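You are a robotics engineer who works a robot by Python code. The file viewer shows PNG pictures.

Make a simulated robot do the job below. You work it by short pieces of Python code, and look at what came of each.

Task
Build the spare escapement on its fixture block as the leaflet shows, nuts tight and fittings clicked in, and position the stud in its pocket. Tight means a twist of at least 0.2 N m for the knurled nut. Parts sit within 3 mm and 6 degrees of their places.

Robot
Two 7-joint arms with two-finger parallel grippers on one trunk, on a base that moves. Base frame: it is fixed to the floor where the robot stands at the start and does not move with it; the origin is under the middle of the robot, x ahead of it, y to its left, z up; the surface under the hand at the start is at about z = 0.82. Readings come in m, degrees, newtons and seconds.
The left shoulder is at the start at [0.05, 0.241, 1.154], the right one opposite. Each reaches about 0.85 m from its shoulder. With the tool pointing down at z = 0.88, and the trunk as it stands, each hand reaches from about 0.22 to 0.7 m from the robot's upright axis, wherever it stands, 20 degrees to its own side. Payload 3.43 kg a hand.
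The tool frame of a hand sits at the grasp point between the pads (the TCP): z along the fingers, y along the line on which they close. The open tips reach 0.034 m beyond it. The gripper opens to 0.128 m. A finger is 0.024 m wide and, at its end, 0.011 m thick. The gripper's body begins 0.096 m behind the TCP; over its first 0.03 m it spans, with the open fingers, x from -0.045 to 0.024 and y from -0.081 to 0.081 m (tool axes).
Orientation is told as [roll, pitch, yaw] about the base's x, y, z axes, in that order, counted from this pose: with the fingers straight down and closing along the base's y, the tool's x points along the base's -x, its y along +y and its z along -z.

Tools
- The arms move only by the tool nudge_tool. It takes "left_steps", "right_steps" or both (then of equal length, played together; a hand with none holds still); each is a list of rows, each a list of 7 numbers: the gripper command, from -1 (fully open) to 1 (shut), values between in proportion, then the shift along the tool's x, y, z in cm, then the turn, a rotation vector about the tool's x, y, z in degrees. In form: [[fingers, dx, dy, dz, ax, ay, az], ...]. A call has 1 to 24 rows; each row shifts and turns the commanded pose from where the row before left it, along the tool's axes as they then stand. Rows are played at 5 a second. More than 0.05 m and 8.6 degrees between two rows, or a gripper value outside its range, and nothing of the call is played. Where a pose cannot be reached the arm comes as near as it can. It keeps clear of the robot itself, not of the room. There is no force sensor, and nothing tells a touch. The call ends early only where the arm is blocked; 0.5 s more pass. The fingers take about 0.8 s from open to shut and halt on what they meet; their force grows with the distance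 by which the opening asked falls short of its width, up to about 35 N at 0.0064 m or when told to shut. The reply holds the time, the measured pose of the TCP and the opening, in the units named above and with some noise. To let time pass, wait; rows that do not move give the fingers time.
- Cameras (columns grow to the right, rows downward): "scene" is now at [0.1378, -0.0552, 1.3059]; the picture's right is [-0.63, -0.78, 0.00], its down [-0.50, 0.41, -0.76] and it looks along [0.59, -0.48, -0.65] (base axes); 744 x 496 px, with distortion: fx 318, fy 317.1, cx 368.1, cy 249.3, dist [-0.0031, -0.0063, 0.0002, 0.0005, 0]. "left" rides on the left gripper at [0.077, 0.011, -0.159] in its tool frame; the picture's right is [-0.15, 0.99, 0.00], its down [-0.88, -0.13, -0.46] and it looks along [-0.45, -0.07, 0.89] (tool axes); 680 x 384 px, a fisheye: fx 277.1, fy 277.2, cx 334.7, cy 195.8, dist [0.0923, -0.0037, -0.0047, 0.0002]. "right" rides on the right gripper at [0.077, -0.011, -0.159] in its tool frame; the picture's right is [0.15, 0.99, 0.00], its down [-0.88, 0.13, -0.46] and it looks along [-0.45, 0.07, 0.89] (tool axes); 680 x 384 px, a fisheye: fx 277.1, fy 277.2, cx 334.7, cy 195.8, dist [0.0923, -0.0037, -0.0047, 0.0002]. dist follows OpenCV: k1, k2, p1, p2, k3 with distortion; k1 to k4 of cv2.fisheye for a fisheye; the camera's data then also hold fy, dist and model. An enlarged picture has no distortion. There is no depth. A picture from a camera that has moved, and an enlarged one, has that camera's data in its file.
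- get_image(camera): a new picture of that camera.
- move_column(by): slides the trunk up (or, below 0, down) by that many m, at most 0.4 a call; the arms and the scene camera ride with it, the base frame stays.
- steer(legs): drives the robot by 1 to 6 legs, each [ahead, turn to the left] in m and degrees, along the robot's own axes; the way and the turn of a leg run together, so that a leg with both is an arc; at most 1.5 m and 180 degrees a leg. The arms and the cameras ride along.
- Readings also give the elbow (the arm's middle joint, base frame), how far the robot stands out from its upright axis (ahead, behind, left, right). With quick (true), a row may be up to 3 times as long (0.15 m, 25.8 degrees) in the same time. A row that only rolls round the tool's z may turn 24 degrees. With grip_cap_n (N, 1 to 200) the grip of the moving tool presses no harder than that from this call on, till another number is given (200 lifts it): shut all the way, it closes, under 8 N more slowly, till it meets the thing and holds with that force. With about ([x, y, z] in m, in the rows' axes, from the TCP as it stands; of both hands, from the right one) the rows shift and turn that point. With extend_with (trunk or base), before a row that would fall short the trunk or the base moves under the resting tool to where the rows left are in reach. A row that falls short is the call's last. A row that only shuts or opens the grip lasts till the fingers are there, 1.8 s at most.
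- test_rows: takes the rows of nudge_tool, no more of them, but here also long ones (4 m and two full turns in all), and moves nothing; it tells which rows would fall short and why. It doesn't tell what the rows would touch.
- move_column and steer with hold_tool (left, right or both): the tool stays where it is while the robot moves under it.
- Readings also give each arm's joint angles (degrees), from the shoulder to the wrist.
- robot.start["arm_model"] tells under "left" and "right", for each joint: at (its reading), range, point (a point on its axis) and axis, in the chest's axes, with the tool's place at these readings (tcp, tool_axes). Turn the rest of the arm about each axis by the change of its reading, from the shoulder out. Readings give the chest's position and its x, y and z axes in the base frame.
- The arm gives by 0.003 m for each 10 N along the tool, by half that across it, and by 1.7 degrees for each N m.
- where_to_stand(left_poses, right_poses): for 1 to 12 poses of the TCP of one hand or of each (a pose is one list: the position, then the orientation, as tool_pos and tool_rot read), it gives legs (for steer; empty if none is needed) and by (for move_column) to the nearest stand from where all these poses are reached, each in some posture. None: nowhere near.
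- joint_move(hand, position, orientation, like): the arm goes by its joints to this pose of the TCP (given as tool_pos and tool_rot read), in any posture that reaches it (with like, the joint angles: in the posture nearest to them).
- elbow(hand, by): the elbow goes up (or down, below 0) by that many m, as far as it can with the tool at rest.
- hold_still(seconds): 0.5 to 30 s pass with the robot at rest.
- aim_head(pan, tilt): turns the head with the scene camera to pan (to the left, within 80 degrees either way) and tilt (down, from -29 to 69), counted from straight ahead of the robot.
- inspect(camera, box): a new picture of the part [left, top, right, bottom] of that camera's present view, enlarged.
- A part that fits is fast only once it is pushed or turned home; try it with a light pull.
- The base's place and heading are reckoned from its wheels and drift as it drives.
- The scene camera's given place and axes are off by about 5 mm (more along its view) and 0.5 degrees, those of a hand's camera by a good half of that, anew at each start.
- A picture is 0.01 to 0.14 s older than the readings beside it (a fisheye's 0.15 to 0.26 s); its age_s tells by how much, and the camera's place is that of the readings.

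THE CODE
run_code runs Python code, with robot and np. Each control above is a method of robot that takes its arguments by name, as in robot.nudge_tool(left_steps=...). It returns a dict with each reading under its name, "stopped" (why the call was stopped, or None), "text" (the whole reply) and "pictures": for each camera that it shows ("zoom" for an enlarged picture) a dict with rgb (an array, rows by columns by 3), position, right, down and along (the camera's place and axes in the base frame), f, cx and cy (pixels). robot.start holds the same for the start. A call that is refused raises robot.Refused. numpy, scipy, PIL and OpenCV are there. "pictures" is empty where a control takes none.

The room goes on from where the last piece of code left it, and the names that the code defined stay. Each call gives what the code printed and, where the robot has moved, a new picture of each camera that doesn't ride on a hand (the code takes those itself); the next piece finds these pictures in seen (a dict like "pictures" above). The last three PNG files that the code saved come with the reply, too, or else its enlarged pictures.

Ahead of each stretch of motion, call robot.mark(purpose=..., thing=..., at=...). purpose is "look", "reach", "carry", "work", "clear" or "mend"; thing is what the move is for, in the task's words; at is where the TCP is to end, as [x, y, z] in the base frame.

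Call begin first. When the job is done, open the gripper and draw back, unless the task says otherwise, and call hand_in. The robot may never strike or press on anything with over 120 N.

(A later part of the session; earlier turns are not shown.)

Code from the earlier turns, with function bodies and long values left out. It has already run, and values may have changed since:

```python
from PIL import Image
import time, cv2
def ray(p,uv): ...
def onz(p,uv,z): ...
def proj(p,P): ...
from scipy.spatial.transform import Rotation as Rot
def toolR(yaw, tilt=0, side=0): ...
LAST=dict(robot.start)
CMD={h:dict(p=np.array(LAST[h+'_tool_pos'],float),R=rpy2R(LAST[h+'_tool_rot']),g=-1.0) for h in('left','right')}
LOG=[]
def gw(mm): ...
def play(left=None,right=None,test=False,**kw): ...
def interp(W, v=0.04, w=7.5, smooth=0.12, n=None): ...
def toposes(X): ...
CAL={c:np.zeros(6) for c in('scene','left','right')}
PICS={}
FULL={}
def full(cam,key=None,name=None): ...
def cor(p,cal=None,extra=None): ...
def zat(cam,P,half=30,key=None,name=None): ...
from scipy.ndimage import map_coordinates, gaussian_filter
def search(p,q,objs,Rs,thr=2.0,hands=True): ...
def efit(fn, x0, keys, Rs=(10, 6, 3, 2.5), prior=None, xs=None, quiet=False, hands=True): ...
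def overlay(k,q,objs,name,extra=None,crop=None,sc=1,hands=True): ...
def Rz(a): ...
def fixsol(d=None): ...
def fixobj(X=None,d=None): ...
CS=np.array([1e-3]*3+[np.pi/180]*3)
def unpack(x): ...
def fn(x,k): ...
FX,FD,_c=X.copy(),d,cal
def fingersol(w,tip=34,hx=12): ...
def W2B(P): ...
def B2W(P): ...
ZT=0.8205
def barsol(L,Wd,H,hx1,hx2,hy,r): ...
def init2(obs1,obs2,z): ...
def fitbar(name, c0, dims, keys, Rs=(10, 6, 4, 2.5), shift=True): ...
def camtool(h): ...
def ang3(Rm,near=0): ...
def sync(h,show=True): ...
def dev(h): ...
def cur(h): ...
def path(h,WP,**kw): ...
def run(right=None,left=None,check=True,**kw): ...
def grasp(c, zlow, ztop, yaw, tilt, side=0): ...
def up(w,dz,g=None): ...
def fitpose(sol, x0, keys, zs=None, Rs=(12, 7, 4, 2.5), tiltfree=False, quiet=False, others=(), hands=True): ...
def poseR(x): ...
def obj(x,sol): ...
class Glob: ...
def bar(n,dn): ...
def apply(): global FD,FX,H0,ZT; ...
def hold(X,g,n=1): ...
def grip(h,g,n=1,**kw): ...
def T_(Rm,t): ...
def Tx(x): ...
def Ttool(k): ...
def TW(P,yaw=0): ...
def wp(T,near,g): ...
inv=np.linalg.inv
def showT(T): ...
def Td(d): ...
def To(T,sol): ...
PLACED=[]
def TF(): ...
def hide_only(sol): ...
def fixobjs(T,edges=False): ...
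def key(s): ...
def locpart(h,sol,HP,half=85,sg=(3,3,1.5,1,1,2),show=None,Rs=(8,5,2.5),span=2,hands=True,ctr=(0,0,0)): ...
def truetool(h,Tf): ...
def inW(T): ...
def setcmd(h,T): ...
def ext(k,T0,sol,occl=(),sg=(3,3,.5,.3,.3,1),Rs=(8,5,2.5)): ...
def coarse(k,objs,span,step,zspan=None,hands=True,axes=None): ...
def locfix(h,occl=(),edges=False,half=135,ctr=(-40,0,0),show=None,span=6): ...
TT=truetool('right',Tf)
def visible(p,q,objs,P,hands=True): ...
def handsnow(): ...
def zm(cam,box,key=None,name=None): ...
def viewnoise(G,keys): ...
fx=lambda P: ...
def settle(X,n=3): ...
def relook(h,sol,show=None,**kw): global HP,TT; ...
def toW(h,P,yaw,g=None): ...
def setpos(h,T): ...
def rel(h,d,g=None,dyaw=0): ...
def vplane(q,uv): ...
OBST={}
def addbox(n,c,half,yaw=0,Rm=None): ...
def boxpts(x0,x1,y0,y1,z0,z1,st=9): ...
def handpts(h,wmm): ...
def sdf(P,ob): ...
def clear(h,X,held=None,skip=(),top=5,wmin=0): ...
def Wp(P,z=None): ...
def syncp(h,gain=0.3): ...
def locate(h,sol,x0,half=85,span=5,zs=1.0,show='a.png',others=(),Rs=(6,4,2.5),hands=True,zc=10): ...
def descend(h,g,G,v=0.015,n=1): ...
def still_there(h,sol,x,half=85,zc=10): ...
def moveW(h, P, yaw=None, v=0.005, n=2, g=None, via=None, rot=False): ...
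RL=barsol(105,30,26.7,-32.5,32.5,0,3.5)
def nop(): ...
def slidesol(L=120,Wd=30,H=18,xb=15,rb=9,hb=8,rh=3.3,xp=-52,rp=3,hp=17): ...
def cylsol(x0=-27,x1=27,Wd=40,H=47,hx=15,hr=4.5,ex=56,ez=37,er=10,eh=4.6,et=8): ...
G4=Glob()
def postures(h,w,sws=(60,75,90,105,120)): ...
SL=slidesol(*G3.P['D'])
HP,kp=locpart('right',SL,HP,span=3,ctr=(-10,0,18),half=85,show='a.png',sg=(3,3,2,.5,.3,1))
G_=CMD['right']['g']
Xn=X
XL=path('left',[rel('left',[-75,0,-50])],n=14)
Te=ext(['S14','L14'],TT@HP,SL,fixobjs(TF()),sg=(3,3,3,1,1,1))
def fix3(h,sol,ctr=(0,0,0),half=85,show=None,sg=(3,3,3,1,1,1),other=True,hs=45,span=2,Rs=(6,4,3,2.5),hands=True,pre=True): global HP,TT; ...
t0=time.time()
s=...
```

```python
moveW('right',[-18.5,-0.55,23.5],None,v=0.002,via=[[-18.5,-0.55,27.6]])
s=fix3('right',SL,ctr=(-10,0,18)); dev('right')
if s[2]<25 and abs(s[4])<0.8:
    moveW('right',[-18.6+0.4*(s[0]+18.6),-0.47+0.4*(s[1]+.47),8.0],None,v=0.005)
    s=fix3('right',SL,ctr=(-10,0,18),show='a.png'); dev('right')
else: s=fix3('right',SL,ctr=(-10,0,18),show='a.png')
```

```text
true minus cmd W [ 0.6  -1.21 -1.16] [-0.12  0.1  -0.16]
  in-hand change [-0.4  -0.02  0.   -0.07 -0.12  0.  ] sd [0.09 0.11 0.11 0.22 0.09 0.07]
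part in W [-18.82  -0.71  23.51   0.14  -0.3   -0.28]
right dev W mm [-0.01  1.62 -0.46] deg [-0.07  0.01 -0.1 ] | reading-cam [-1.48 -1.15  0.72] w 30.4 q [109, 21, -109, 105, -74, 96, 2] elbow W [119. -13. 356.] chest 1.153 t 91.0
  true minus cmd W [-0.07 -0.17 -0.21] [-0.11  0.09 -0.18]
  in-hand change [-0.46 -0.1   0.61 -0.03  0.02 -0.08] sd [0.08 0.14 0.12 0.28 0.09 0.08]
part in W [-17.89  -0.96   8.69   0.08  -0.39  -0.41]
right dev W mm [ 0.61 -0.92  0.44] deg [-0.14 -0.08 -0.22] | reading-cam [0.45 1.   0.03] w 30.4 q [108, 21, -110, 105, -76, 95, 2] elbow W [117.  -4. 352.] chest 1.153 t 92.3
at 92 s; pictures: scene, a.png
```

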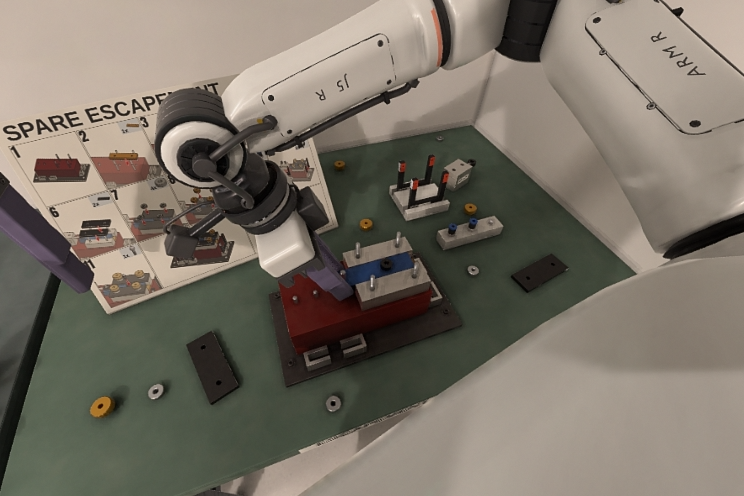

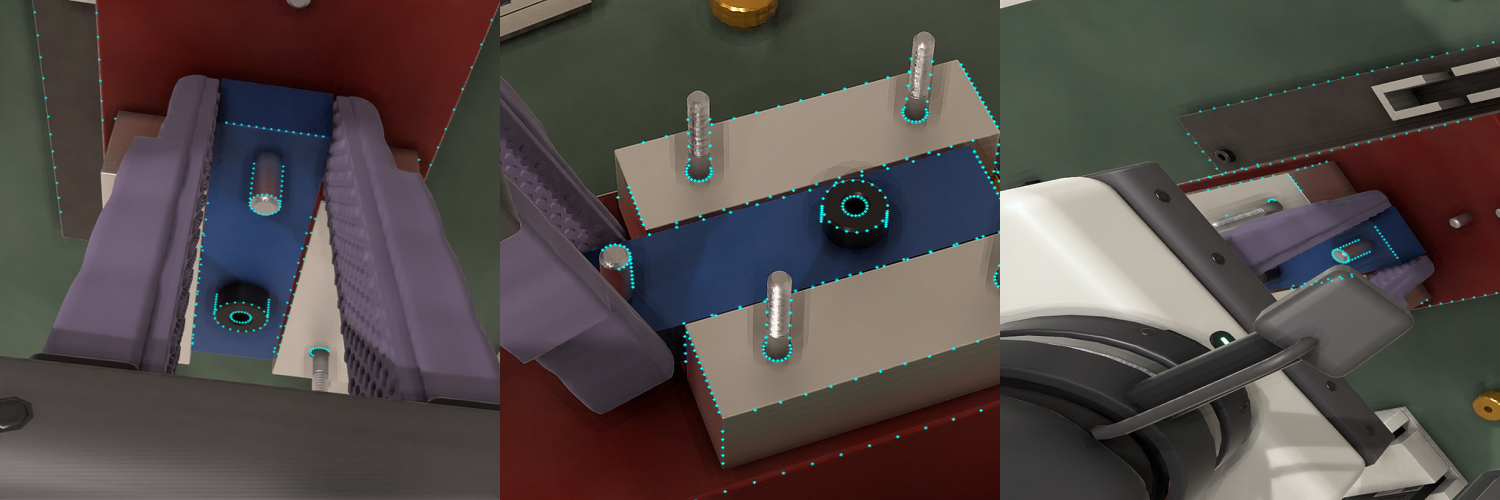

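```python
moveW('right',[-18.6,-0.45,8.3],None,v=0.002,n=1)
c=cur('right'); G1=gw(42)
robot.mark(purpose='clear',thing='slide',at=up(c,0.07)[:3].tolist())
grip('right',G1,3)
zat('scene',W2B([-20,0,26]),45,'S15'); zat('left',W2B([-20,0,26]),57,'L15'); Te=ext(['S15','L15'],TW([-18.6,-.45,8.2]),SL,fixobjs(TF()),sg=(3,3,.3,.2,.2,1),Rs=(5,3,2.5)); print('slide',inW(Te),'pin',B2W((Te@[-.04778,0,0,1])[:3]))
overlay('S15',cor('S15'),[To(Te,SL)]+fixobjs(TF()),'a.png')
CY=cylsol(-27,27,40,46.5,15,4.4,57.1,36.4,9.8,4.5,8); cy=G4.P['cy']; xc=np.array([cy[0],cy[1],ZT*1000,cy[2]])
for yaw,tilt in((xc[3]+360,0),(xc[3]+180,0),(xc[3]+180,-10),(xc[3]+270,-10),(xc[3]+270,-15)):
    g=grasp(xc[:2]/1000,ZT+.025,ZT+.046,yaw,tilt); print('pick',g); postures('right',g,(75,105))
    H_=inv(T_(toolR(*g[3:6]),g[:3]))@Tx(xc); tg=wp(TW([-123.5,0,0])@inv(H_),yaw-20,0); print('place',tg); postures('right',tg,(90,105))
```

```text
true minus cmd W [ 1.34 -0.19  0.17] [-0.14 -0.01 -0.23]
  S15: 114/128 edges, median |e| 0.41 px, inl 0.89
  L15: 66/69 edges, median |e| 0.42 px, inl 0.73
slide [-18.15   0.02   7.81   0.07  -0.62  -1.  ] pin [-65.9166   0.8497   7.3007]
pick [  0.6268  -0.8557   0.8783 271.9384   0.       0.    ]
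   sw 75 [75, 53, -65, 46, -105, 92, -109] elbow [275. -60. 218.]
   sw 105 [94, 53, -108, 46, -78, 81, -108] elbow [276. -56. 270.]
place [  0.5389  -0.3971   0.9478 249.7799  -0.       0.       0.    ]
   sw 90 [93, 33, -88, 113, -86, 93, 3] elbow [177.  -6. 280.]
   sw 105 [108, 31, -104, 113, -78, 80, 1] elbow [173. -15. 343.]
pick [ 0.6268 -0.8557  0.8783 91.9384  0.      0.    ]
   sw 75 [75, 53, -65, 46, -105, 92, 71] elbow [275. -60. 218.]
   sw 105 [94, 53, -108, 46, -78, 81, 72] elbow [276. -56. 270.]
place [ 0.5389 -0.3971  0.9478 69.7799 -0.      0.      0.    ]
pick [  0.6267  -0.8519   0.8799  91.9384 -10.       0.    ]
   sw 75 [71, 55, -63, 60, -115, 92, 81] elbow [287. -72. 209.]
   sw 105 [96, 56, -111, 60, -89, 78, 84] elbow [289. -67. 278.]
place [  0.5403  -0.3936   0.9494  69.7799 -10.       0.       0.    ]
pick [  0.623   -0.8558   0.8799 181.9384 -10.       0.    ]
   sw 75 [65, 62, -57, 62, -103, 84, -14] elbow [ 316. -100.  207.]
   sw 105 [99, 64, -113, 62, -77, 69, -14] elbow [318. -95. 279.]
place [  0.5354  -0.3958   0.9494 159.7799 -10.       0.       0.    ]
   sw 90 [93, 32, -87, 121, -95, 94, 101] elbow [174.  -5. 279.]
   sw 105 [108, 31, -103, 121, -88, 81, 101] elbow [171. -15. 345.]
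pick [  0.6211  -0.8559   0.8803 181.9384 -15.       0.    ]
   sw 75 [59, 66, -51, 68, -102, 80, -13] elbow [ 331. -120.  202.]
   sw 105 [101, 68, -115, 68, -77, 63, -13] elbow [ 333. -114.  281.]
place [  0.5336  -0.3952   0.9498 159.7799 -15.       0.       0.    ]
   sw 90 [93, 31, -87, 125, -100, 96, 105] elbow [170.  -4. 277.]
   sw 105 [108, 30, -103, 125, -94, 83, 107] elbow [167. -14. 344.]
at 94 s; pictures: scene, a.png
```

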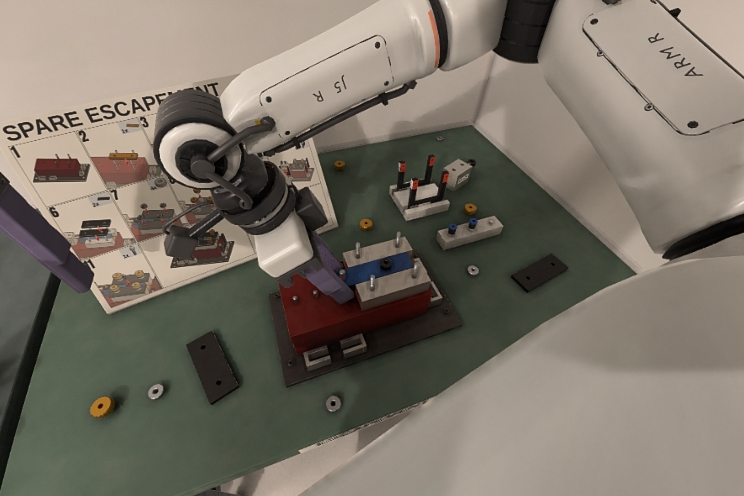

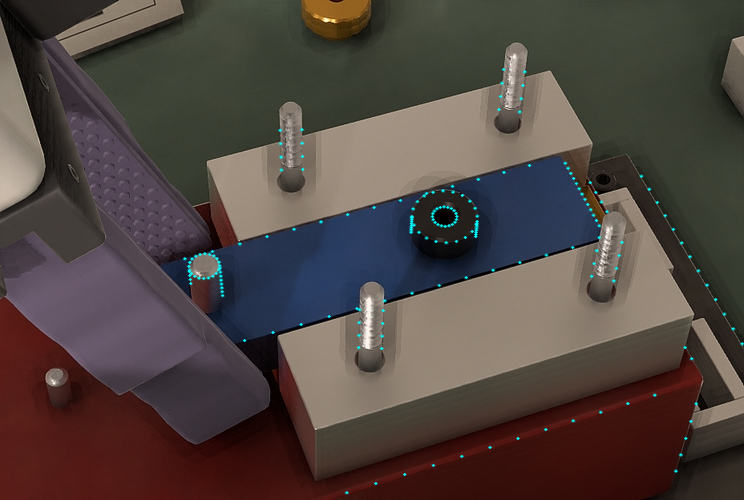

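```python
addbox('slideP',[-18.5,0,17],[60,15,9]); addbox('pinP',[-66.3,0,34],[4,4,8]); addbox('bossP',[0,0,30],[9,9,4.5])
G2=gw(58); c=cur('right')
g=grasp((Tx(xc)@[.006,0,0,1])[:2],ZT+.024,ZT+.046,xc[3]+360,0)
X=settle(path('right',[up(c,0.03,G1)+np.r_[Rz(FX[3])@[-.008,0,0],0,0,0,0],up(c,0.085,G1),np.r_[Wp([250,220],1.0),g[3:],G2],up(g,0.08,G2),up(g,0.04,G2)],v=0.04,w=8))
clear('right',X,skip=('table',),top=9)
robot.mark(purpose='reach',thing='cylinder',at=g[:3].tolist())
run(right=X); dev('right')
xc=locate('right',CY,xc,zs=1.0,zc=35)
zat('scene',W2B([-30,0,26]),45,'S16'); zat('left',W2B([-30,0,26]),57,'L16');zat('left',W2B([-40,0,0]),85,'L16f'); zat('scene',W2B([-40,0,0]),75,'S16f')
def outside(ks,T0,sol,sg,Rs=(6,4,3,2.5),show=None,skipi=None):
    G=Glob()
    for c_ in CAL: G.add(c_,CAL[c_]/CS,.005)
    G.add('p',np.zeros(6),np.array(sg))
    for k in ks:
        c_=PICS[k]['cam']; n='v%s%.1f'%(c_,PICS[k]['t'])
        if n not in G.P: G.add(n,np.zeros(6),[.3]*3+[.03]*3 if c_=='scene' else [1.5]*3+[.08]*3,0)
    G.see(ks,lambda P:To(T0@Td(P['p']),sol))
    for i,ob in enumerate(fixobjs(TF(),True)):
        if i-1!=skipi: G.see(ks,lambda P,ob=ob:ob)
    G.solve(Rs=Rs,quiet=True); T=T0@Td(G.P['p']); print('  in W',inW(T),'sd',G.sd['p'].round(2))
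    if show: overlay(ks[0],*G.fn(G.x(),ks[0]),show)
    return T
Tsl=outside(['S16','L16','S16f','L16f'],TW([-18.4,-.3,8]),SL,(3,3,.3,.1,.1,1),show='b.png'); print('pin',B2W((Tsl@[-.04778,0,0,1])[:3]),'boss',B2W((Tsl@[.01842,0,0,1])[:3]))
```

```text
clearance: slideP 6@0, rail1 6@0, rail2 6@0, block 11@0, strip 15@0, pinP 17@1, cyl 19@16, stud-11 23@0, stud-1-1 23@0  rows 19
right dev W mm [-0.33 -0.07 -0.81] deg [-0.2   0.03  0.2 ] | reading-cam [2.18 0.82 2.07] w 57.9 q [97, 52, -108, 43, -78, 85, -110] elbow W [273. -57. 287.] chest 1.156 t 97.9
  O67: 158/162 edges, median |e| 0.32 px, inl 0.94
  found [ 627.33 -855.44  818.34  -88.09] off [ 0.51  0.28 -1.   -0.03]
  in W [-18.54  -0.18   8.42   0.02  -0.06  -0.52] sd [0.07 0.08 0.09 0.1  0.06 0.08]
pin [-66.3175   0.2469   8.3701] boss [-0.1203 -0.3489  8.4406]
at 98 s; pictures: scene, a.png, b.png
```

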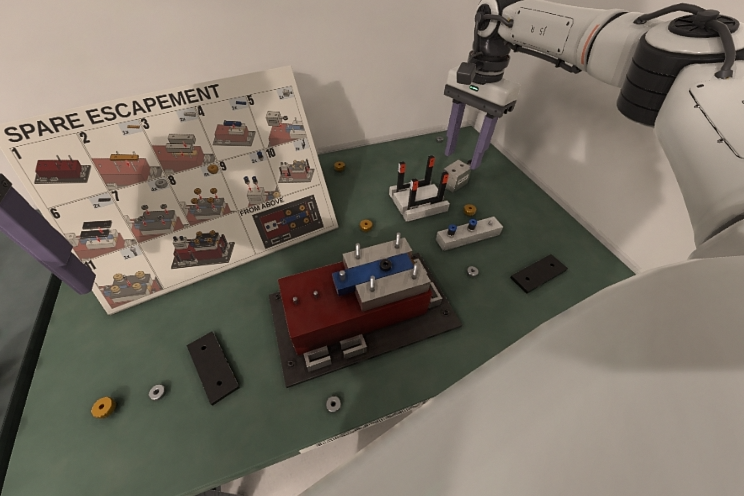

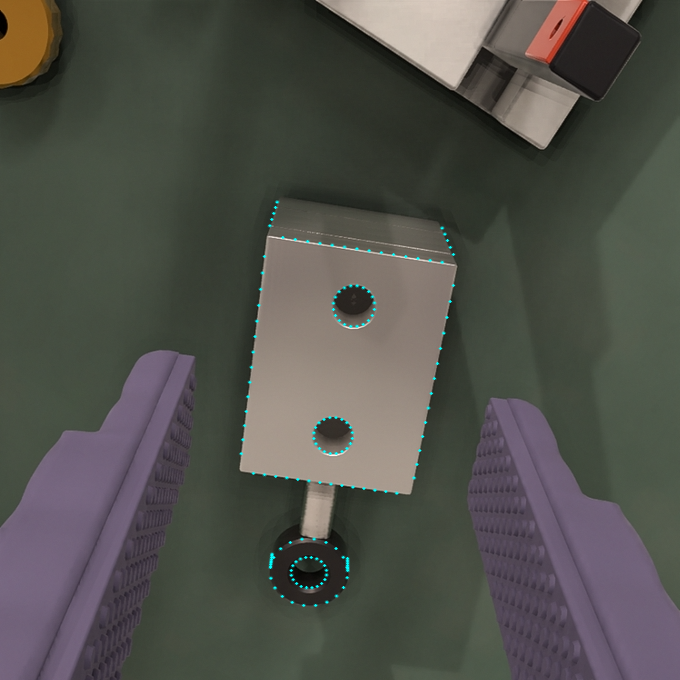

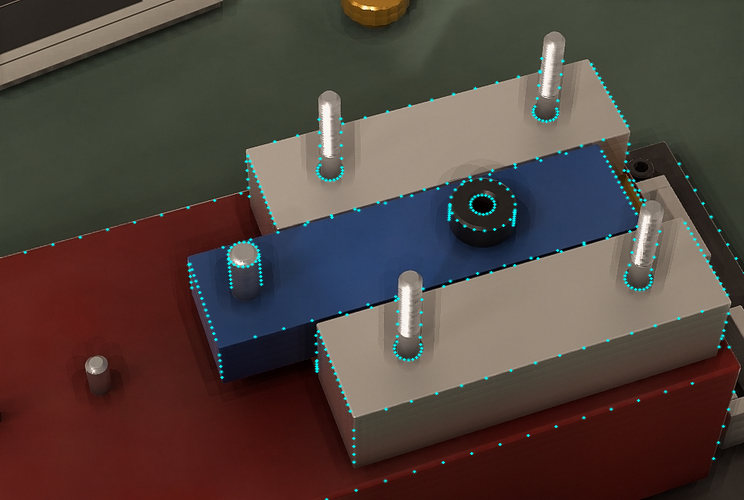

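```python
PLACED.append((inv(TF())@Tsl,SL))
g=grasp((Tx(xc)@[.006,0,0,1])[:2],xc[2]/1000+.024,xc[2]/1000+.046,xc[3]+360,0)
descend('right',g,G2); still_there('right',CY,xc,zc=35)
grip('right',gw(30),2); dev('right')
HP=inv(Ttool(full('right')))@Tx(xc); HP,kp=locpart('right',CY,HP,span=4,ctr=(10,0,40),half=85,sg=(3,3,2,.4,.4,1)); print(showT(HP))
assert 0.037<LAST['right_grip_width']<0.042
for n in('cyl','eye'): OBST.pop(n,None)
G_=CMD['right']['g']; c=cur('right')
tg=wp(TW([-123.5,0,22])@inv(HP),250,G_); print(tg)
zc=tg[2]+0.052
X=settle(path('right',[up(c,0.09,G_),np.r_[Wp([215,170],zc),c[3]-4,c[4:]],np.r_[Wp([-100,25],zc),tg[3:]],up(tg,0.03,G_),tg],v=0.04,w=8))
HELD=np.vstack([boxpts(-27,27,-20,20,0,46,5),boxpts(27,67,-10,10,27,36,5)])
clear('right',X,held=(HP,HELD),skip=('table',),wmin=40,top=9); Xn=X; nop()
```

```text
check: 160/162 edges, off [ 1.  -0.2 -3.1  0. ]
right dev W mm [-0.32  0.41  1.47] deg [-0.16 -0.06  0.13] | reading-cam [0.59 0.5  0.38] w 39.9 q [92, 52, -107, 42, -78, 81, -111] elbow W [271. -52. 268.] chest 1.156 t 100.0
  P69: 142/144 edges, median |e| 0.42 px, inl 0.95
  part moved in hand by [ 0.57  0.53  0.55 -0.03 -0.27  0.09]
[  5.26   0.27  58.92  -0.2  179.7   -0.29]
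[  0.537   -0.4023   0.9697 249.9081  -0.3025  -0.1865   0.532 ]
  clearance: pinP 7@17, slideP 18@17, stud-11 18@13, block 22@17, forkB 23@4, rail1 24@17, rail2 24@17, forkF 26@4, stud11 27@12  rows 20
at 100 s; pictures: scene, n.png
```

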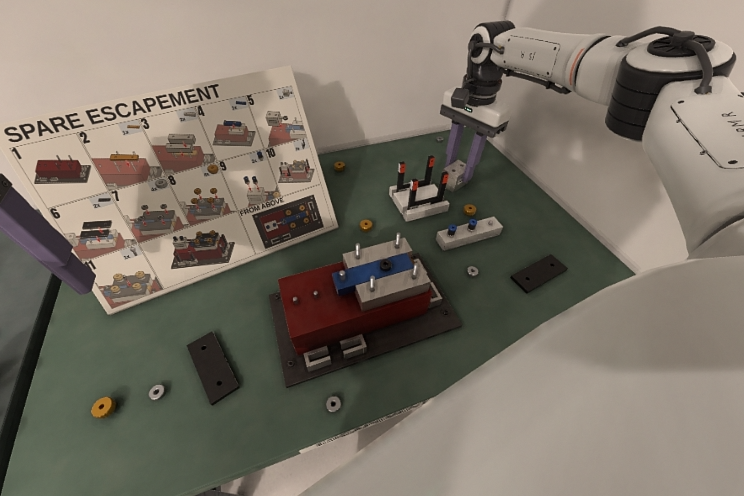

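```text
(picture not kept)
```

```python
robot.mark(purpose='carry',thing='cylinder',at=wp(TW([-123.5,0,0])@inv(HP),250,G_)[:3].tolist())
run(right=Xn); dev('right')
s=fix3('right',CY,ctr=(15,0,30),show='a.png',hs=48)
```

```text
right dev W mm [-0.1   0.98 -0.76] deg [-0.04 -0.07 -0.24] | reading-cam [-1.1   0.98  2.06] w 39.9 q [113, 32, -106, 112, -73, 79, -1] elbow W [178. -21. 368.] chest 1.156 t 104.4
  in-hand change [-0.6  -0.32  0.75  0.03  0.31  0.02] sd [0.08 0.15 0.11 0.18 0.08 0.06]
part in W [-123.52    1.26   23.52    0.03    0.17   -0.19]
at 104 s; pictures: scene, a.png
```

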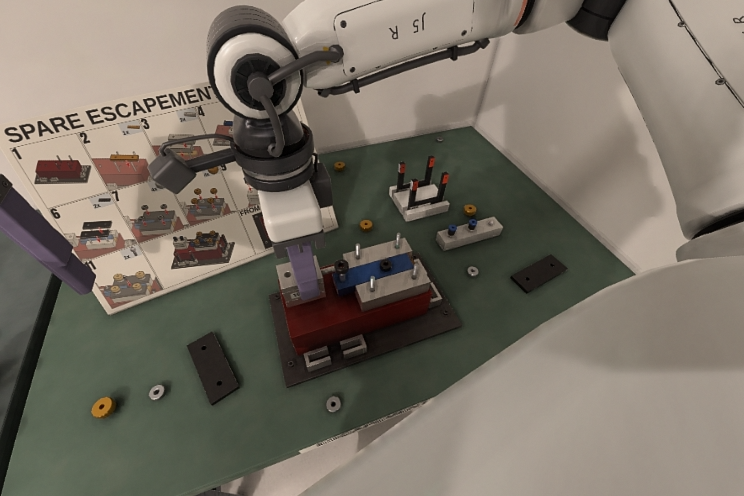

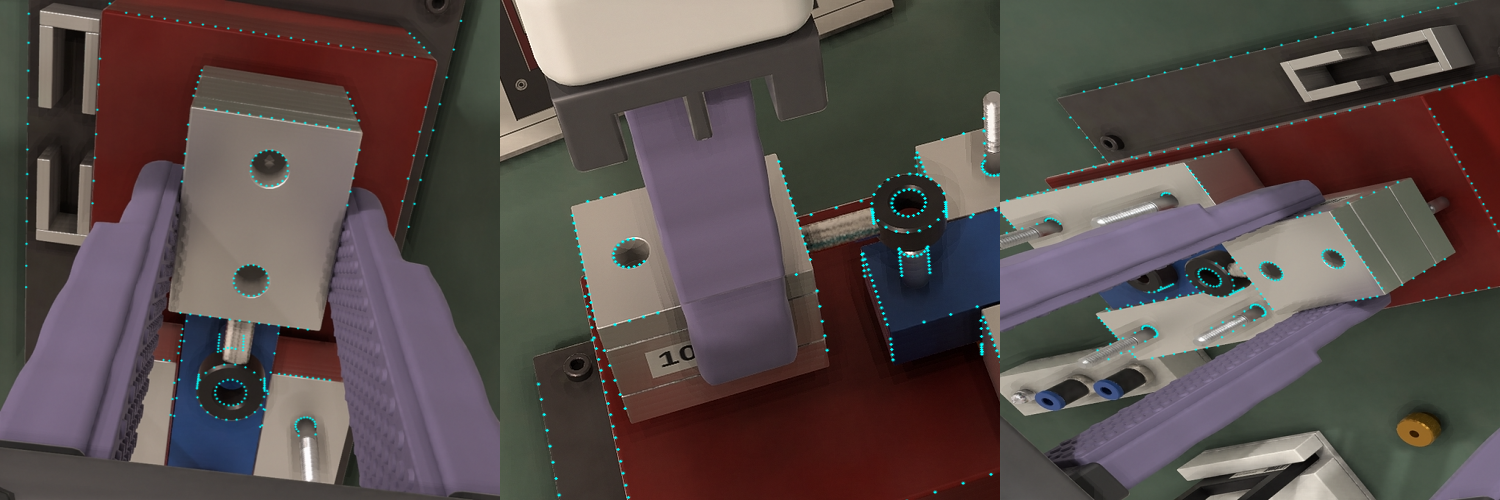

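```python
moveW('right',[-123.5,0.6,17.5],None)
s=fix3('right',CY,ctr=(15,0,30),hs=48)
if np.hypot(s[0]+123.5,s[1]-.1)<1.2:
    t_=[-123.5+.2*(s[0]+123.5),.1+.2*(s[1]-.1)]
    moveW('right',t_+[9],None,v=0.003,via=[t_+[16]])
    s=fix3('right',CY,ctr=(15,0,30),hs=48); dev('right')
    if s[2]<10.3 and abs(s[4])<1:
        moveW('right',[-123.5+.5*(s[0]+123.5),.1+.5*(s[1]-.1),-0.3],None,v=0.004)
        s=fix3('right',CY,ctr=(15,0,30),hs=48); dev('right')
zat('scene',W2B([-100,0,25]),48,name='a.png')
```

```text
true minus cmd W [0.47 1.31 0.79] [-0.   -0.14 -0.21]
  in-hand change [-0.06 -0.08  0.1  -0.11  0.04 -0.07] sd [0.08 0.15 0.11 0.19 0.08 0.06]
part in W [-124.23   -0.49   16.63   -0.03    0.13   -0.14]
  true minus cmd W [-0.76 -1.05 -0.96] [ 0.05 -0.22 -0.09]
  in-hand change [ 0.06 -0.09 -0.   -0.1  -0.08 -0.02] sd [0.08 0.15 0.11 0.19 0.08 0.06]
part in W [-123.39    0.47    8.91   -0.26    0.11   -0.23]
right dev W mm [ 0.55  0.83 -0.13] deg [-0.08 -0.15 -0.17] | reading-cam [-1.82  1.25 -0.04] w 39.9 q [111, 32, -107, 113, -75, 78, -1] elbow W [174. -23. 362.] chest 1.156 t 106.6
  true minus cmd W [ 0.25  0.71 -0.09] [-0.08 -0.17 -0.15]
  in-hand change [-0.07 -0.07 -0.06 -0.09  0.14 -0.04] sd [0.08 0.15 0.1  0.2  0.09 0.06]
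part in W [-123.83    0.42    0.5    -0.32    0.2    -0.32]
right dev W mm [-0.7   0.66  0.85] deg [-0.1  -0.2  -0.19] | reading-cam [-0.58 -0.19  0.69] w 39.9 q [110, 31, -108, 113, -76, 77, 0] elbow W [176. -18. 357.] chest 1.156 t 107.9
at 108 s; pictures: scene, a.png
```

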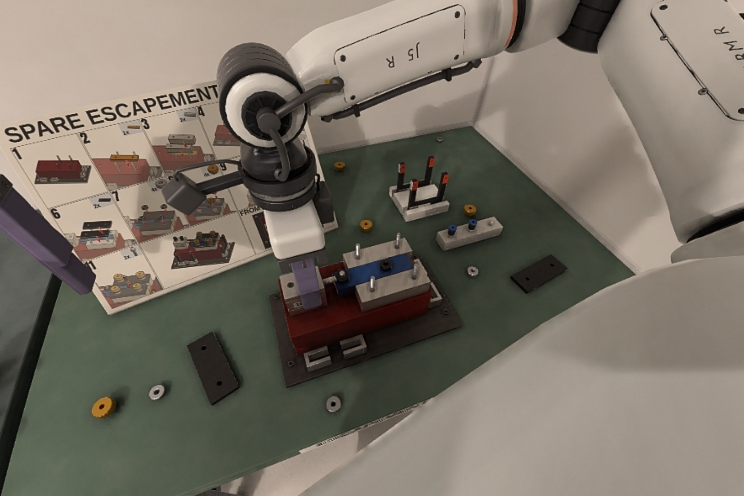

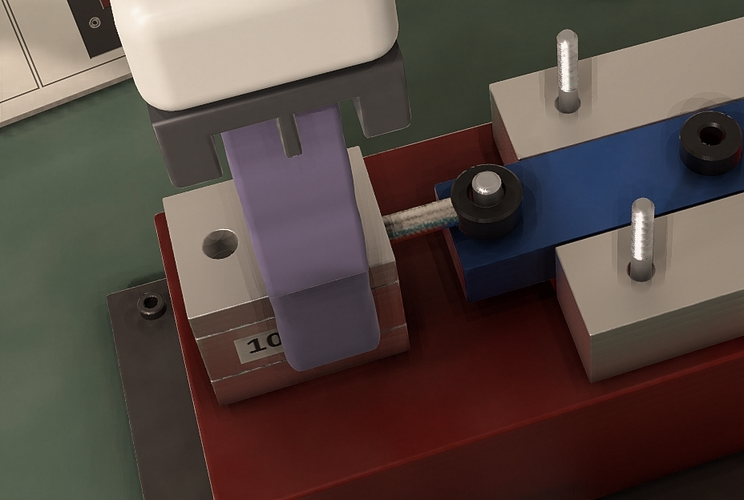

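```python
PLACED.append((inv(TF())@TW([-123.7,0.4,0],-0.3),CY))
zm('scene',[490,240,590,305],'S17'); zm('scene',[150,325,280,410],'S18'); zat('left',W2B([-280,-20,-62]),62,'L18')
Image.fromarray(np.hstack([PICS['S17']['rgb'][:,100:650],PICS['S18']['rgb'][:,100:650],cv2.resize(PICS['L18']['rgb'],(500,500),interpolation=cv2.INTER_AREA)])).save('a.png')
```

```text
at 108 s; pictures: a.png
```

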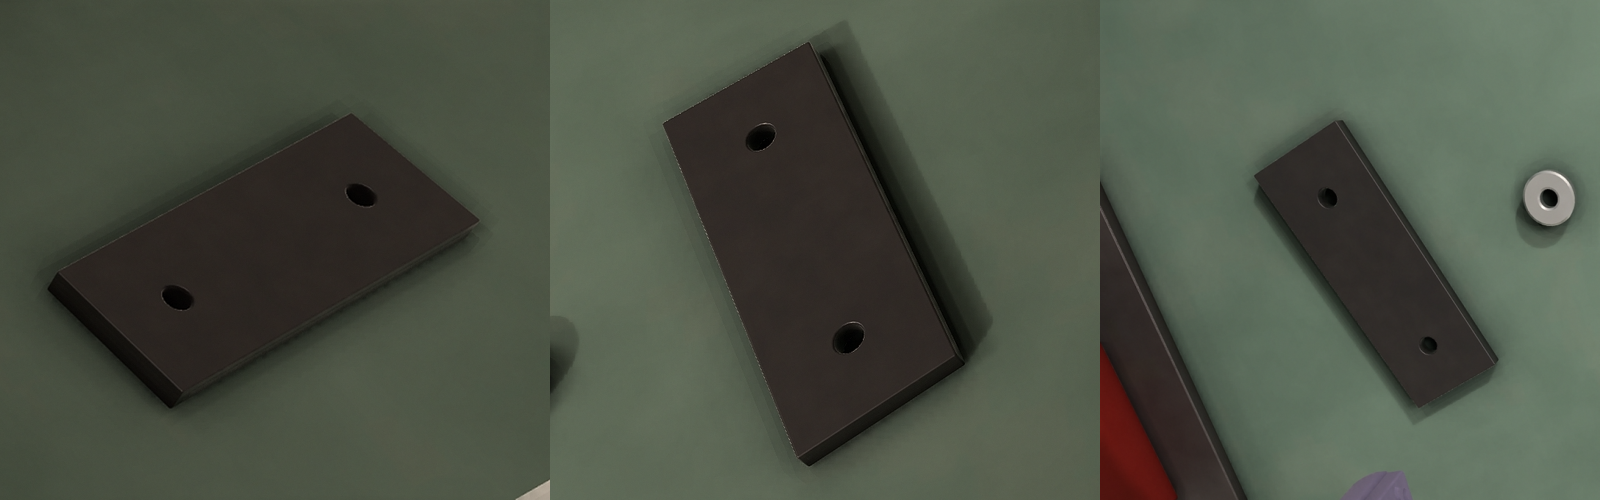

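```python
def c0_(k,a,b,z):
    A,B=onz(cor(k),[a,b],z); print(np.linalg.norm(A-B)); return [*((A+B)[:2]*500),np.degrees(np.arctan2(*(B-A)[1::-1]))]
G6=Glob()
for c_ in CAL: G6.add(c_,CAL[c_]/CS,.005)
G6.add('pR',c0_('S17',(277,297),(461,195),ZT+.0065)); G6.add('pL',c0_('S18',(398,337),(310,137),ZT+.0065))
G6.add('D',[105,40,6.5,0,0,3.5],[3,3,2,2,2,1])
def plsol(L,Wd,H,oy,r): return [('box',-L/2,L/2,oy-Wd/2,oy+Wd/2,0,H,'tv'),('circ',-32.5,0,H,r),('circ',32.5,0,H,r)]
G6.see(['S17','Rfb','R8a','F5'],lambda P:(Rz(P['pR'][2]),np.r_[P['pR'][:2]/1000,ZT],plsol(*P['D'][:3],P['D'][3],P['D'][5])))
G6.see(['S18','L18'],lambda P:(Rz(P['pL'][2]),np.r_[P['pL'][:2]/1000,ZT],plsol(*P['D'][:3],P['D'][4],P['D'][5])))
del G6.views['R8a'],G6.views['F5']
for k in G6.views:
    c_=PICS[k]['cam']; n='v%s%.1f'%(c_,PICS[k]['t'])
    if n not in G6.P: G6.add(n,np.zeros(6),[.3]*3+[.03]*3 if c_=='scene' else [1.2]*3+[.08]*3,0)
G6.solve(Rs=(14,10,6,4,3,2.5)); G6.show('pR','pL','D')
for n in('pR','pL'): print(n,B2W(np.r_[G6.P[n][:2]/1000,ZT]),G6.P[n][2]-FX[3])
Image.fromarray(np.hstack([overlay('S17',*G6.fn(G6.x(),'S17'),None)[:,100:650],overlay('S18',*G6.fn(G6.x(),'S18'),None)[:,100:650]])).save('a.png')
```

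```text
0.06511746974165558
0.06511162340293623
S17:110/0.29 Rfb:92/0.46 S18:108/0.24 L18:104/0.20
pR [353.26, -771.85, -100.77] sd [0.43, 0.79, 0.09]
pL [572.01, -242.4, -3.0] sd [0.52, 0.4, 0.08]
D [104.77, 39.76, 7.74, -0.05, -0.02, 3.47] sd [0.18, 0.1, 0.74, 0.11, 0.1, 0.04]
pR [292.2894 -44.729  -69.4656] 9.453181404243438
pL [-280.1361  -22.4474  -69.4656] 107.22378322251834
at 108 s; pictures: a.png
```

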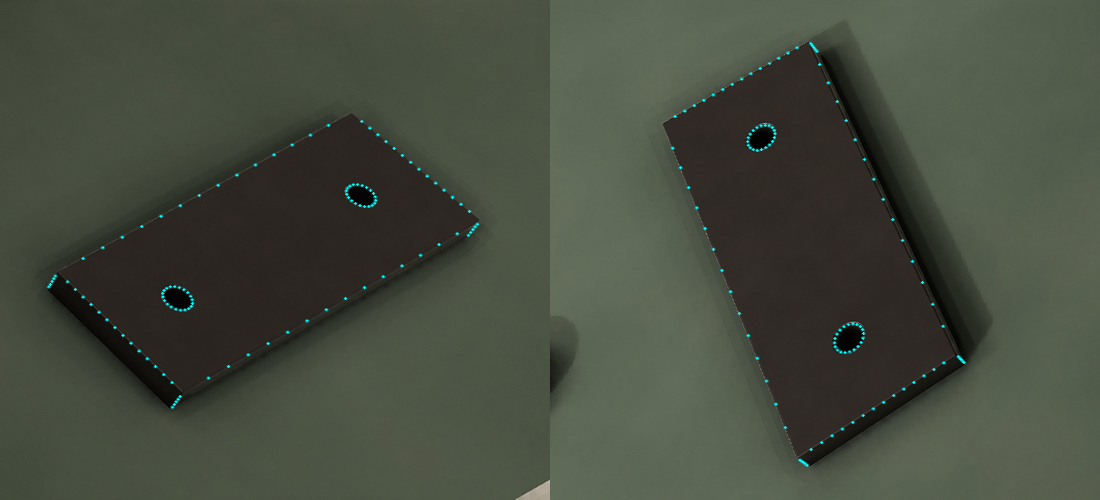

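```python
PL=plsol(105,40,8,0,3.5); pr=G6.P['pR']; xp=np.array([pr[0],pr[1],ZT*1000,pr[2]])
for tilt in(-10,0,12,24):
    g=grasp(xp[:2]/1000,ZT+.0012,ZT+.008,xp[3]+270,tilt); print('tilt',tilt); postures('right',g,(65,80,95,110,125,140))
print('washR'); postures('right',np.r_[Wp([176.4,-0.8],ZT+.035),160,0,0],(65,80,95,110,125))
print('stud'); postures('right',np.r_[Wp([262,84],ZT+.06),160,0,0],(65,80,95,110,125))
print('nutR'); postures('right',np.r_[Wp([257,142],ZT+.04),160,0,0],(65,80,95,110,125))
for l in LOG[-40:]:
    if 'right_elbow' in l and l['time_s'] in (57.2,59.6,63.5,74.9,77.3):
        Rc=np.array(l['chest axes']).T; e=Rc.T@(np.array(l['right_elbow'])-l['chest position']); print(l['time_s'],e.round(3),l['stands out'],round(l['stands out'][3]+e[1],3))
zm('scene',[560,120,744,300],'S19','a.png')
```

```text
tilt -10
   sw 65 [-45, 49, 53, 127, -114, 96, 5] elbow [ 354. -374.  123.]
   sw 80 [-63, 56, 60, 127, -107, 84, 10] elbow [ 379. -379.  187.]
tilt 0
   sw 65 [-35, 56, 44, 121, -112, 106, 9] elbow [ 365. -327.  127.]
   sw 80 [-55, 65, 53, 121, -105, 93, 13] elbow [ 388. -329.  189.]
tilt 12
   sw 80 [-36, 72, 34, 112, -101, 104, 15] elbow [ 388. -274.  190.]
tilt 24
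   sw 80 [-4, 75, 2, 102, -99, 114, 16] elbow [ 378. -226.  186.]
   sw 95 [5, 86, -17, 102, -90, 102, 16] elbow [ 386. -216.  243.]
washR
   sw 65 [-2, 63, 4, 124, -112, 106, 41] elbow [ 355. -230.  125.]
   sw 80 [-3, 76, -3, 124, -105, 94, 46] elbow [ 378. -223.  188.]
   sw 95 [42, 88, -55, 124, -98, 80, 48] elbow [ 385. -211.  255.]
stud
   sw 65 [15, 67, -3, 99, -111, 105, 22] elbow [ 356. -192.  154.]
   sw 80 [23, 78, -21, 99, -101, 94, 25] elbow [ 374. -195.  208.]
   sw 95 [91, 85, -99, 99, -91, 83, 27] elbow [ 378. -191.  265.]
nutR
   sw 65 [36, 63, -25, 84, -114, 101, 18] elbow [ 332. -145.  157.]
   sw 80 [51, 71, -50, 84, -102, 91, 21] elbow [ 348. -145.  203.]
   sw 95 [82, 74, -91, 84, -91, 81, 22] elbow [ 352. -140.  252.]
   sw 110 [112, 70, -131, 84, -80, 71, 22] elbow [ 344. -130.  300.]
57.2 [ 0.184 -0.522  0.004] [0.542, 0.28, 0.418, 0.699] 0.177
59.6 [ 0.191 -0.518 -0.007] [0.534, 0.28, 0.418, 0.696] 0.178
63.5 [ 0.241 -0.481  0.053] [0.498, 0.28, 0.418, 0.542] 0.061
74.9 [ 0.205 -0.511 -0.004] [0.588, 0.28, 0.418, 0.723] 0.212
77.3 [ 0.216 -0.505 -0.019] [0.589, 0.28, 0.418, 0.722] 0.217
at 108 s; pictures: a.png
```

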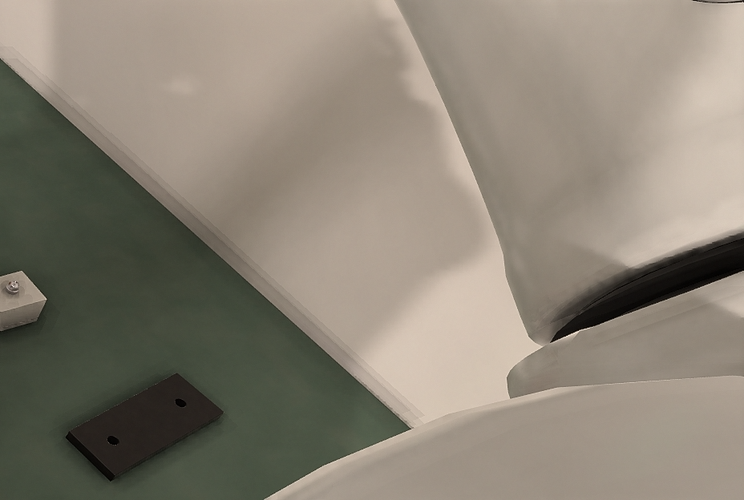

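```python
zm('scene',[450,20,540,135],'S20')
def darkline(k,p0,p1,hw=10):
    im=gaussian_filter(PICS[k]['rgb'].astype(float).mean(2),1.5); p0=np.array(p0,float); p1=np.array(p1,float); t=(p1-p0)/np.linalg.norm(p1-p0); n=np.array([-t[1],t[0]]); out=[]
    s=np.arange(-hw,hw+.1,.5)
    for a_ in np.linspace(0,1,12):
        c=p0+(p1-p0)*a_; pr=sum(map_coordinates(im,[(c+t*j)[1]+n[1]*s,(c+t*j)[0]+n[0]*s],order=1,mode='nearest') for j in(-6,-3,0,3,6)); pr=pr-np.linspace(pr[0],pr[-1],len(s)); out.append(c+n*s[pr.argmin()])
    return np.array(out)
PLs=[]
for k,a_,b_,hw in(('Rb4',(660,72),(380,272),14),('R2b',(670,37),(605,86),8),('S20',*proj(cor('S20'),W2B([[485,482,0],[485,482,150]])),22)):
    pts=darkline(k,a_,b_,hw); q=cor(k); d=ray(q,pts)@Rz(FX[3]); az=np.degrees(np.arctan2(d[:,1],d[:,0])); o_=B2W(q['position']); print(k,o_.round(0),az.round(2)); PLs.append((o_[:2],np.median(az)))
for i,j in((0,1),(0,2),(1,2)):
    A=np.array([[-np.sin(np.radians(PLs[m][1])),np.cos(np.radians(PLs[m][1]))] for m in(i,j)]); print(np.linalg.solve(A,[A[0]@PLs[i][0],A[1]@PLs[j][0]]))
print('shoulder',B2W(np.array(LAST['chest position'])+np.array(LAST['chest axes']).T@[.05,-.241,0])); nop()
```

```text
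Rb4 [224. 373. 204.] [22.15 22.16 22.15 22.16 22.17 22.19 22.22 22.21 22.14 22.18 22.23 22.24]
R2b [ 35. 125. 363.] [38.07 38.06 38.08 38.07 38.06 38.08 38.07 38.06 38.04 38.06 38.05 38.04]
S20 [-125. -261.  407.] [50.46 50.46 50.46 50.46 50.45 50.45 50.45 50.45 50.89 50.51 50.12 51.27]
[491.9881 482.3511]
[486.8956 480.2753]
[482.4313 474.8675]
shoulder [  88.4172 -303.2751  267.2949]
at 108 s; pictures: n.png
```

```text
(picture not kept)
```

```python
addbox('wallR',[981,0,0],[500,3000,3000]); addbox('cylP',[-123.6,0,23],[27,20,23.5]); addbox('eyeP',[-75,0,32],[20,10,5]); addbox('plateR',[292.3,-44.7,-65.5],[52.5,20,4],9.45)
c=cur('right'); G1=gw(52); G2=gw(122)
g=grasp(xp[:2]/1000,ZT+.0012,ZT+.008,xp[3]+270,0)
X=settle(interp([up(c,0,G1),up(c,0.065,G1),np.r_[Wp([60,-5],c[2]+0.06),215,0,0,gw(90)],np.r_[Wp([270,-42],0.95),g[3:],G2],up(g,0.06,G2),up(g,0.03,G2)],v=0.04,w=8))
clear('right',X[1:],skip=('table','cylP'),top=7)
if play(right=toposes(X),test=True):
    robot.mark(purpose='clear',thing='cylinder',at=up(c,0.065)[:3].tolist())
    grip('right',G1,1)
    robot.mark(purpose='reach',thing='cover plate',at=g[:3].tolist())
    r=run(right=X); dev('right'); print(LAST['stands out'])
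    xp=locate('right',PL,xp,zs=1.0,zc=8)
```

```text
clearance: eyeP 11@0, stud1-1 23@6, block 24@0, plateR 25@14, slideP 27@0, stud11 29@5, stud-1-1 30@4  rows 17
test: every row is in reach
right dev W mm [-0.52 -0.29  0.86] deg [ 0.11 -0.34 -0.11] | reading-cam [ 0.85 -0.18 -0.2 ] w 121.6 q [117, 113, -116, 122, -100, 94, 14] elbow W [ 396. -329.  214.] chest 1.157 t 112.4
[0.515, 0.28, 0.477, 0.592]
  O94: 101/106 edges, median |e| 0.51 px, inl 0.70
  found [ 354.06 -770.5   818.97 -100.81] off [ 0.8   1.35 -0.37 -0.04]
at 112 s; pictures: scene, a.png
```

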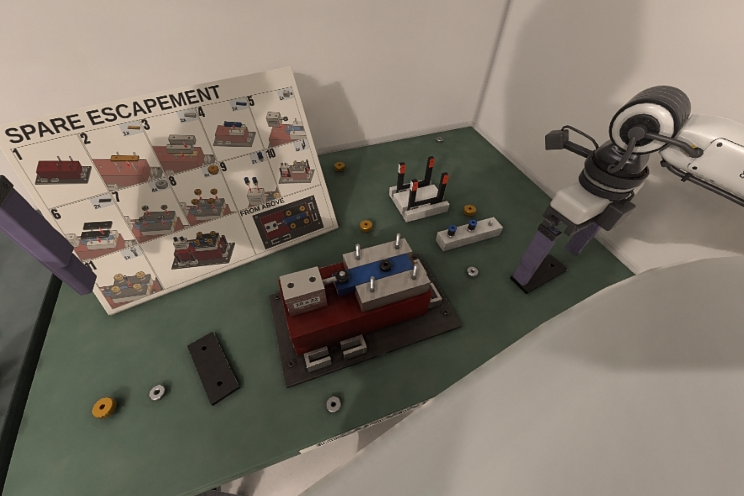

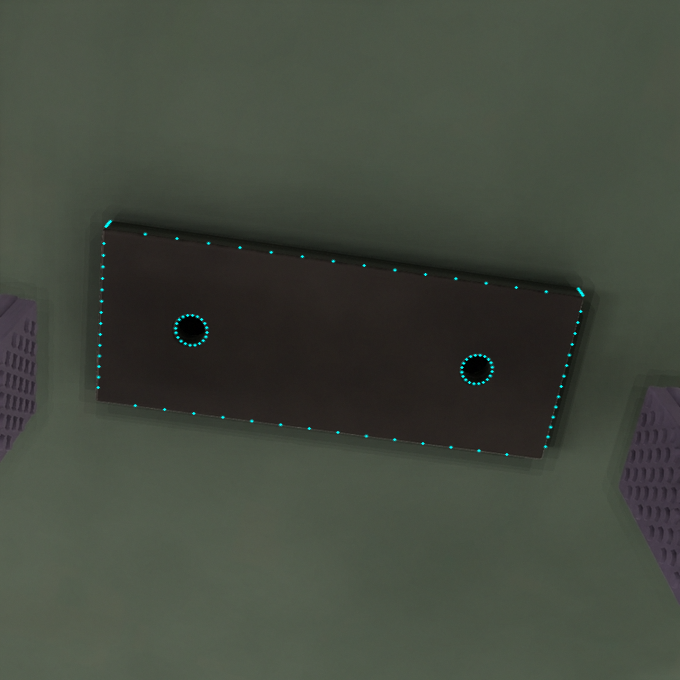

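```python
g=grasp(xp[:2]/1000,xp[2]/1000+.0014,xp[2]/1000+.008,xp[3]+270,0)
descend('right',g,G2); still_there('right',PL,xp,zc=8)
grip('right',gw(95),2); dev('right')
HP=inv(Ttool(full('right')))@Tx(xp); HP,kp=locpart('right',PL,HP,span=4,ctr=(0,0,8),half=90,sg=(3,3,2,.4,.4,1),show='a.png'); print(showT(HP))
assert 0.102<LAST['right_grip_width']<0.106
OBST.pop('plateR',None)
G_=CMD['right']['g']; c=cur('right')
tg=wp(TW([0,31,64],0)@inv(HP),160,G_); print(tg)
zc=tg[2]+0.014
X=settle(path('right',[up(c,0.05,G_),np.r_[Wp([190,-10],zc),c[3]-4,c[4:]],np.r_[tg[:2],zc,tg[3:]],tg],v=0.04,w=8))
clear('right',X,held=(HP,boxpts(-52.5,52.5,-20,20,0,8,5)),skip=('table',),wmin=105,top=6)
robot.mark(purpose='carry',thing='cover plate',at=wp(TW([0,31,26.7],0)@inv(HP),160,G_)[:3].tolist())
run(right=X); dev('right')
s=fix3('right',PL,ctr=(0,0,8),half=90,show='b.png',hs=50)
```

```text
check: 101/106 edges, off [-0.  -0.3 -3.4  0.1]
right dev W mm [-0.32  0.41 -0.81] deg [ 0.03 -0.23 -0.13] | reading-cam [ 0.33 -1.    0.44] w 104.5 q [115, 112, -121, 121, -102, 89, 15] elbow W [ 394. -327.  214.] chest 1.154 t 114.7
  P96: 81/84 edges, median |e| 0.55 px, inl 0.79
  part moved in hand by [ 0.21  0.21 -1.18  0.78  0.   -0.01]
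[  -0.25    0.24   35.76 -126.84 -126.6     0.48]
[  0.5262  -0.5236   0.9886 159.6676   0.7733   0.3439  -0.4821]
  clearance: stud-11 8@12, stud11 8@12, pinP 25@12, eyeP 27@12, stud1-1 29@9, bossP 30@12  rows 15
right dev W mm [-2.09  0.63 -2.02] deg [-0.05  0.29  0.23] | reading-cam [0.28 0.31 0.16] w 104.5 q [116, 53, -107, 116, -74, 87, 73] elbow W [279. -70. 349.] chest 1.153 t 117.8
  in-hand change [ 0.1   0.82  0.77 -0.57  0.    0.06] sd [0.07 0.07 0.09 0.27 0.12 0.08]
part in W [-0.83 31.87 63.14 -0.7   0.15  0.22]
at 118 s; pictures: scene, a.png, b.png
```

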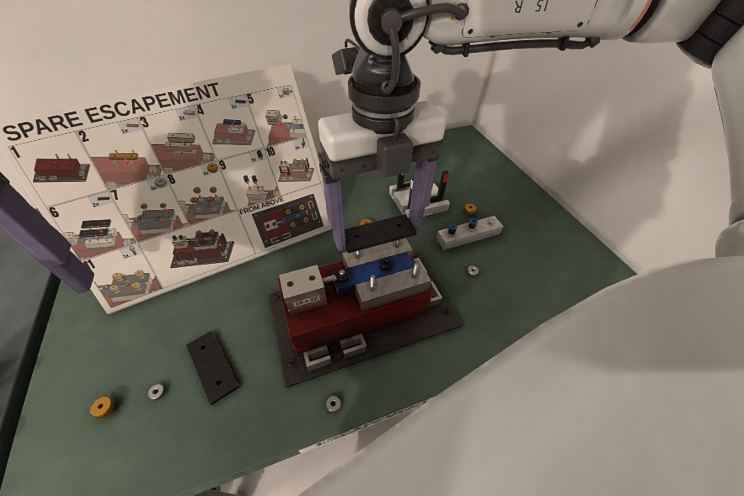

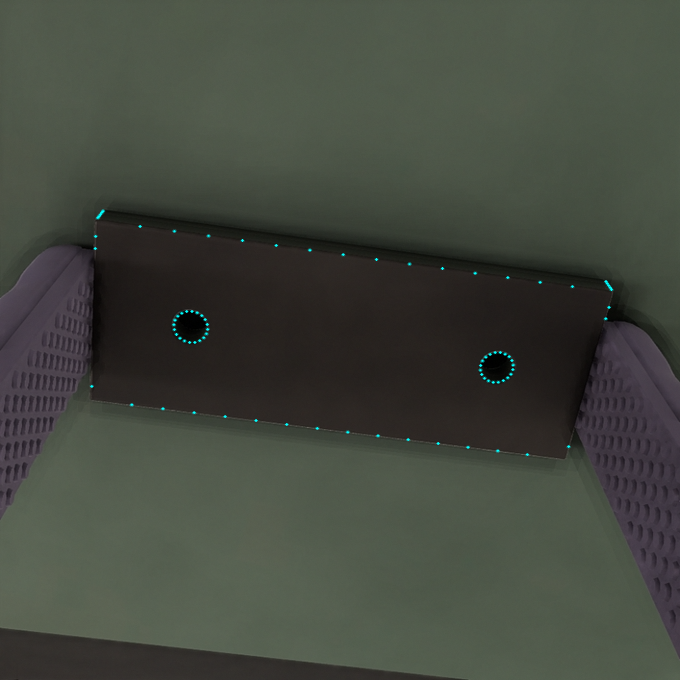

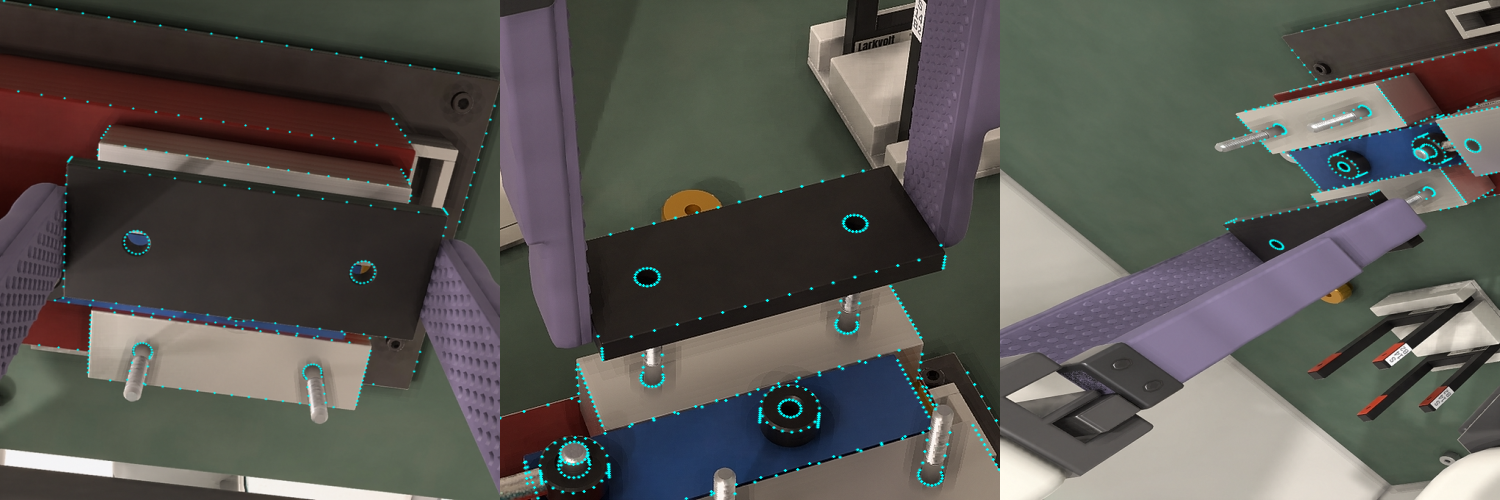

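```python
def insert(h,sol,xy,ze,zs,fixf,tol=1.2,enter=5,v=0.008,over=0.4,yaw=None,tiltmax=1.5,skip1=False):
    xy=np.array(xy,float); s=inW(TT@HP)
    if not skip1:
        moveW(h,[*(xy+0.4*(s[:2]-xy)),ze+2.5],yaw); s=fixf()
    if np.linalg.norm(s[:2]-xy)>tol+0.8 or s[2]<ze+0.3:
        moveW(h,[*xy,max(ze+2,s[2]-.5)],None,v=0.002); s=fixf()
        if np.linalg.norm(s[:2]-xy)>tol+0.8: raise RuntimeError('not aligned')
    t_=xy+0.15*(s[:2]-xy); s0=s
    moveW(h,[*t_,ze-enter],None,v=0.003,via=[[*t_,min(s[2],ze+1.5)]]); s=fixf()
    if s[2]>ze-enter+1.8 or np.abs(s[3:5]-s0[3:5]).max()>tiltmax: dev(h); raise RuntimeError('did not enter')
    if zs is None: return s
    t_=xy+0.5*(s[:2]-xy)
    moveW(h,[*t_,zs-over],None,v=v,via=[[*t_,zs+4]] if s[2]>zs+12 else None); s=fixf(); dev(h)
    return s
ff=lambda: fix3('right',PL,ctr=(0,0,8),half=90,hs=50)
s=insert('right',PL,[0,31],56,26.8,ff)
zat('scene',W2B([0,20,35]),48,name='a.png')
```

```text
true minus cmd W [-0.63  0.39 -1.72] [-0.12  0.14  0.16]
  in-hand change [ 0.18  0.07  0.39 -0.3   0.25  0.09] sd [0.07 0.08 0.09 0.29 0.13 0.09]
part in W [-0.05 31.14 60.57 -1.    0.38  0.35]
  true minus cmd W [0.51 0.24 1.48] [-0.12  0.12  0.2 ]
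  in-hand change [ 0.15 -0.11 -0.13  0.05 -0.02 -0.03] sd [0.07 0.08 0.09 0.28 0.14 0.09]
part in W [ 0.08 31.52 50.95 -0.95  0.33  0.32]
  true minus cmd W [-0.04  0.39  0.18] [-0.13  0.09  0.2 ]
  in-hand change [-0.21  0.3  -0.12 -0.13 -0.36 -0.21] sd [0.07 0.08 0.1  0.3  0.16 0.1 ]
part in W [ 0.65 31.06 26.82 -0.98 -0.13  0.13]
right dev W mm [-0.77 -0.86  0.22] deg [0.09 0.13 0.26] | reading-cam [0.67 0.74 1.24] w 104.5 q [113, 53, -111, 117, -78, 82, 73] elbow W [280. -65. 336.] chest 1.154 t 121.3
at 121 s; pictures: scene, a.png
```

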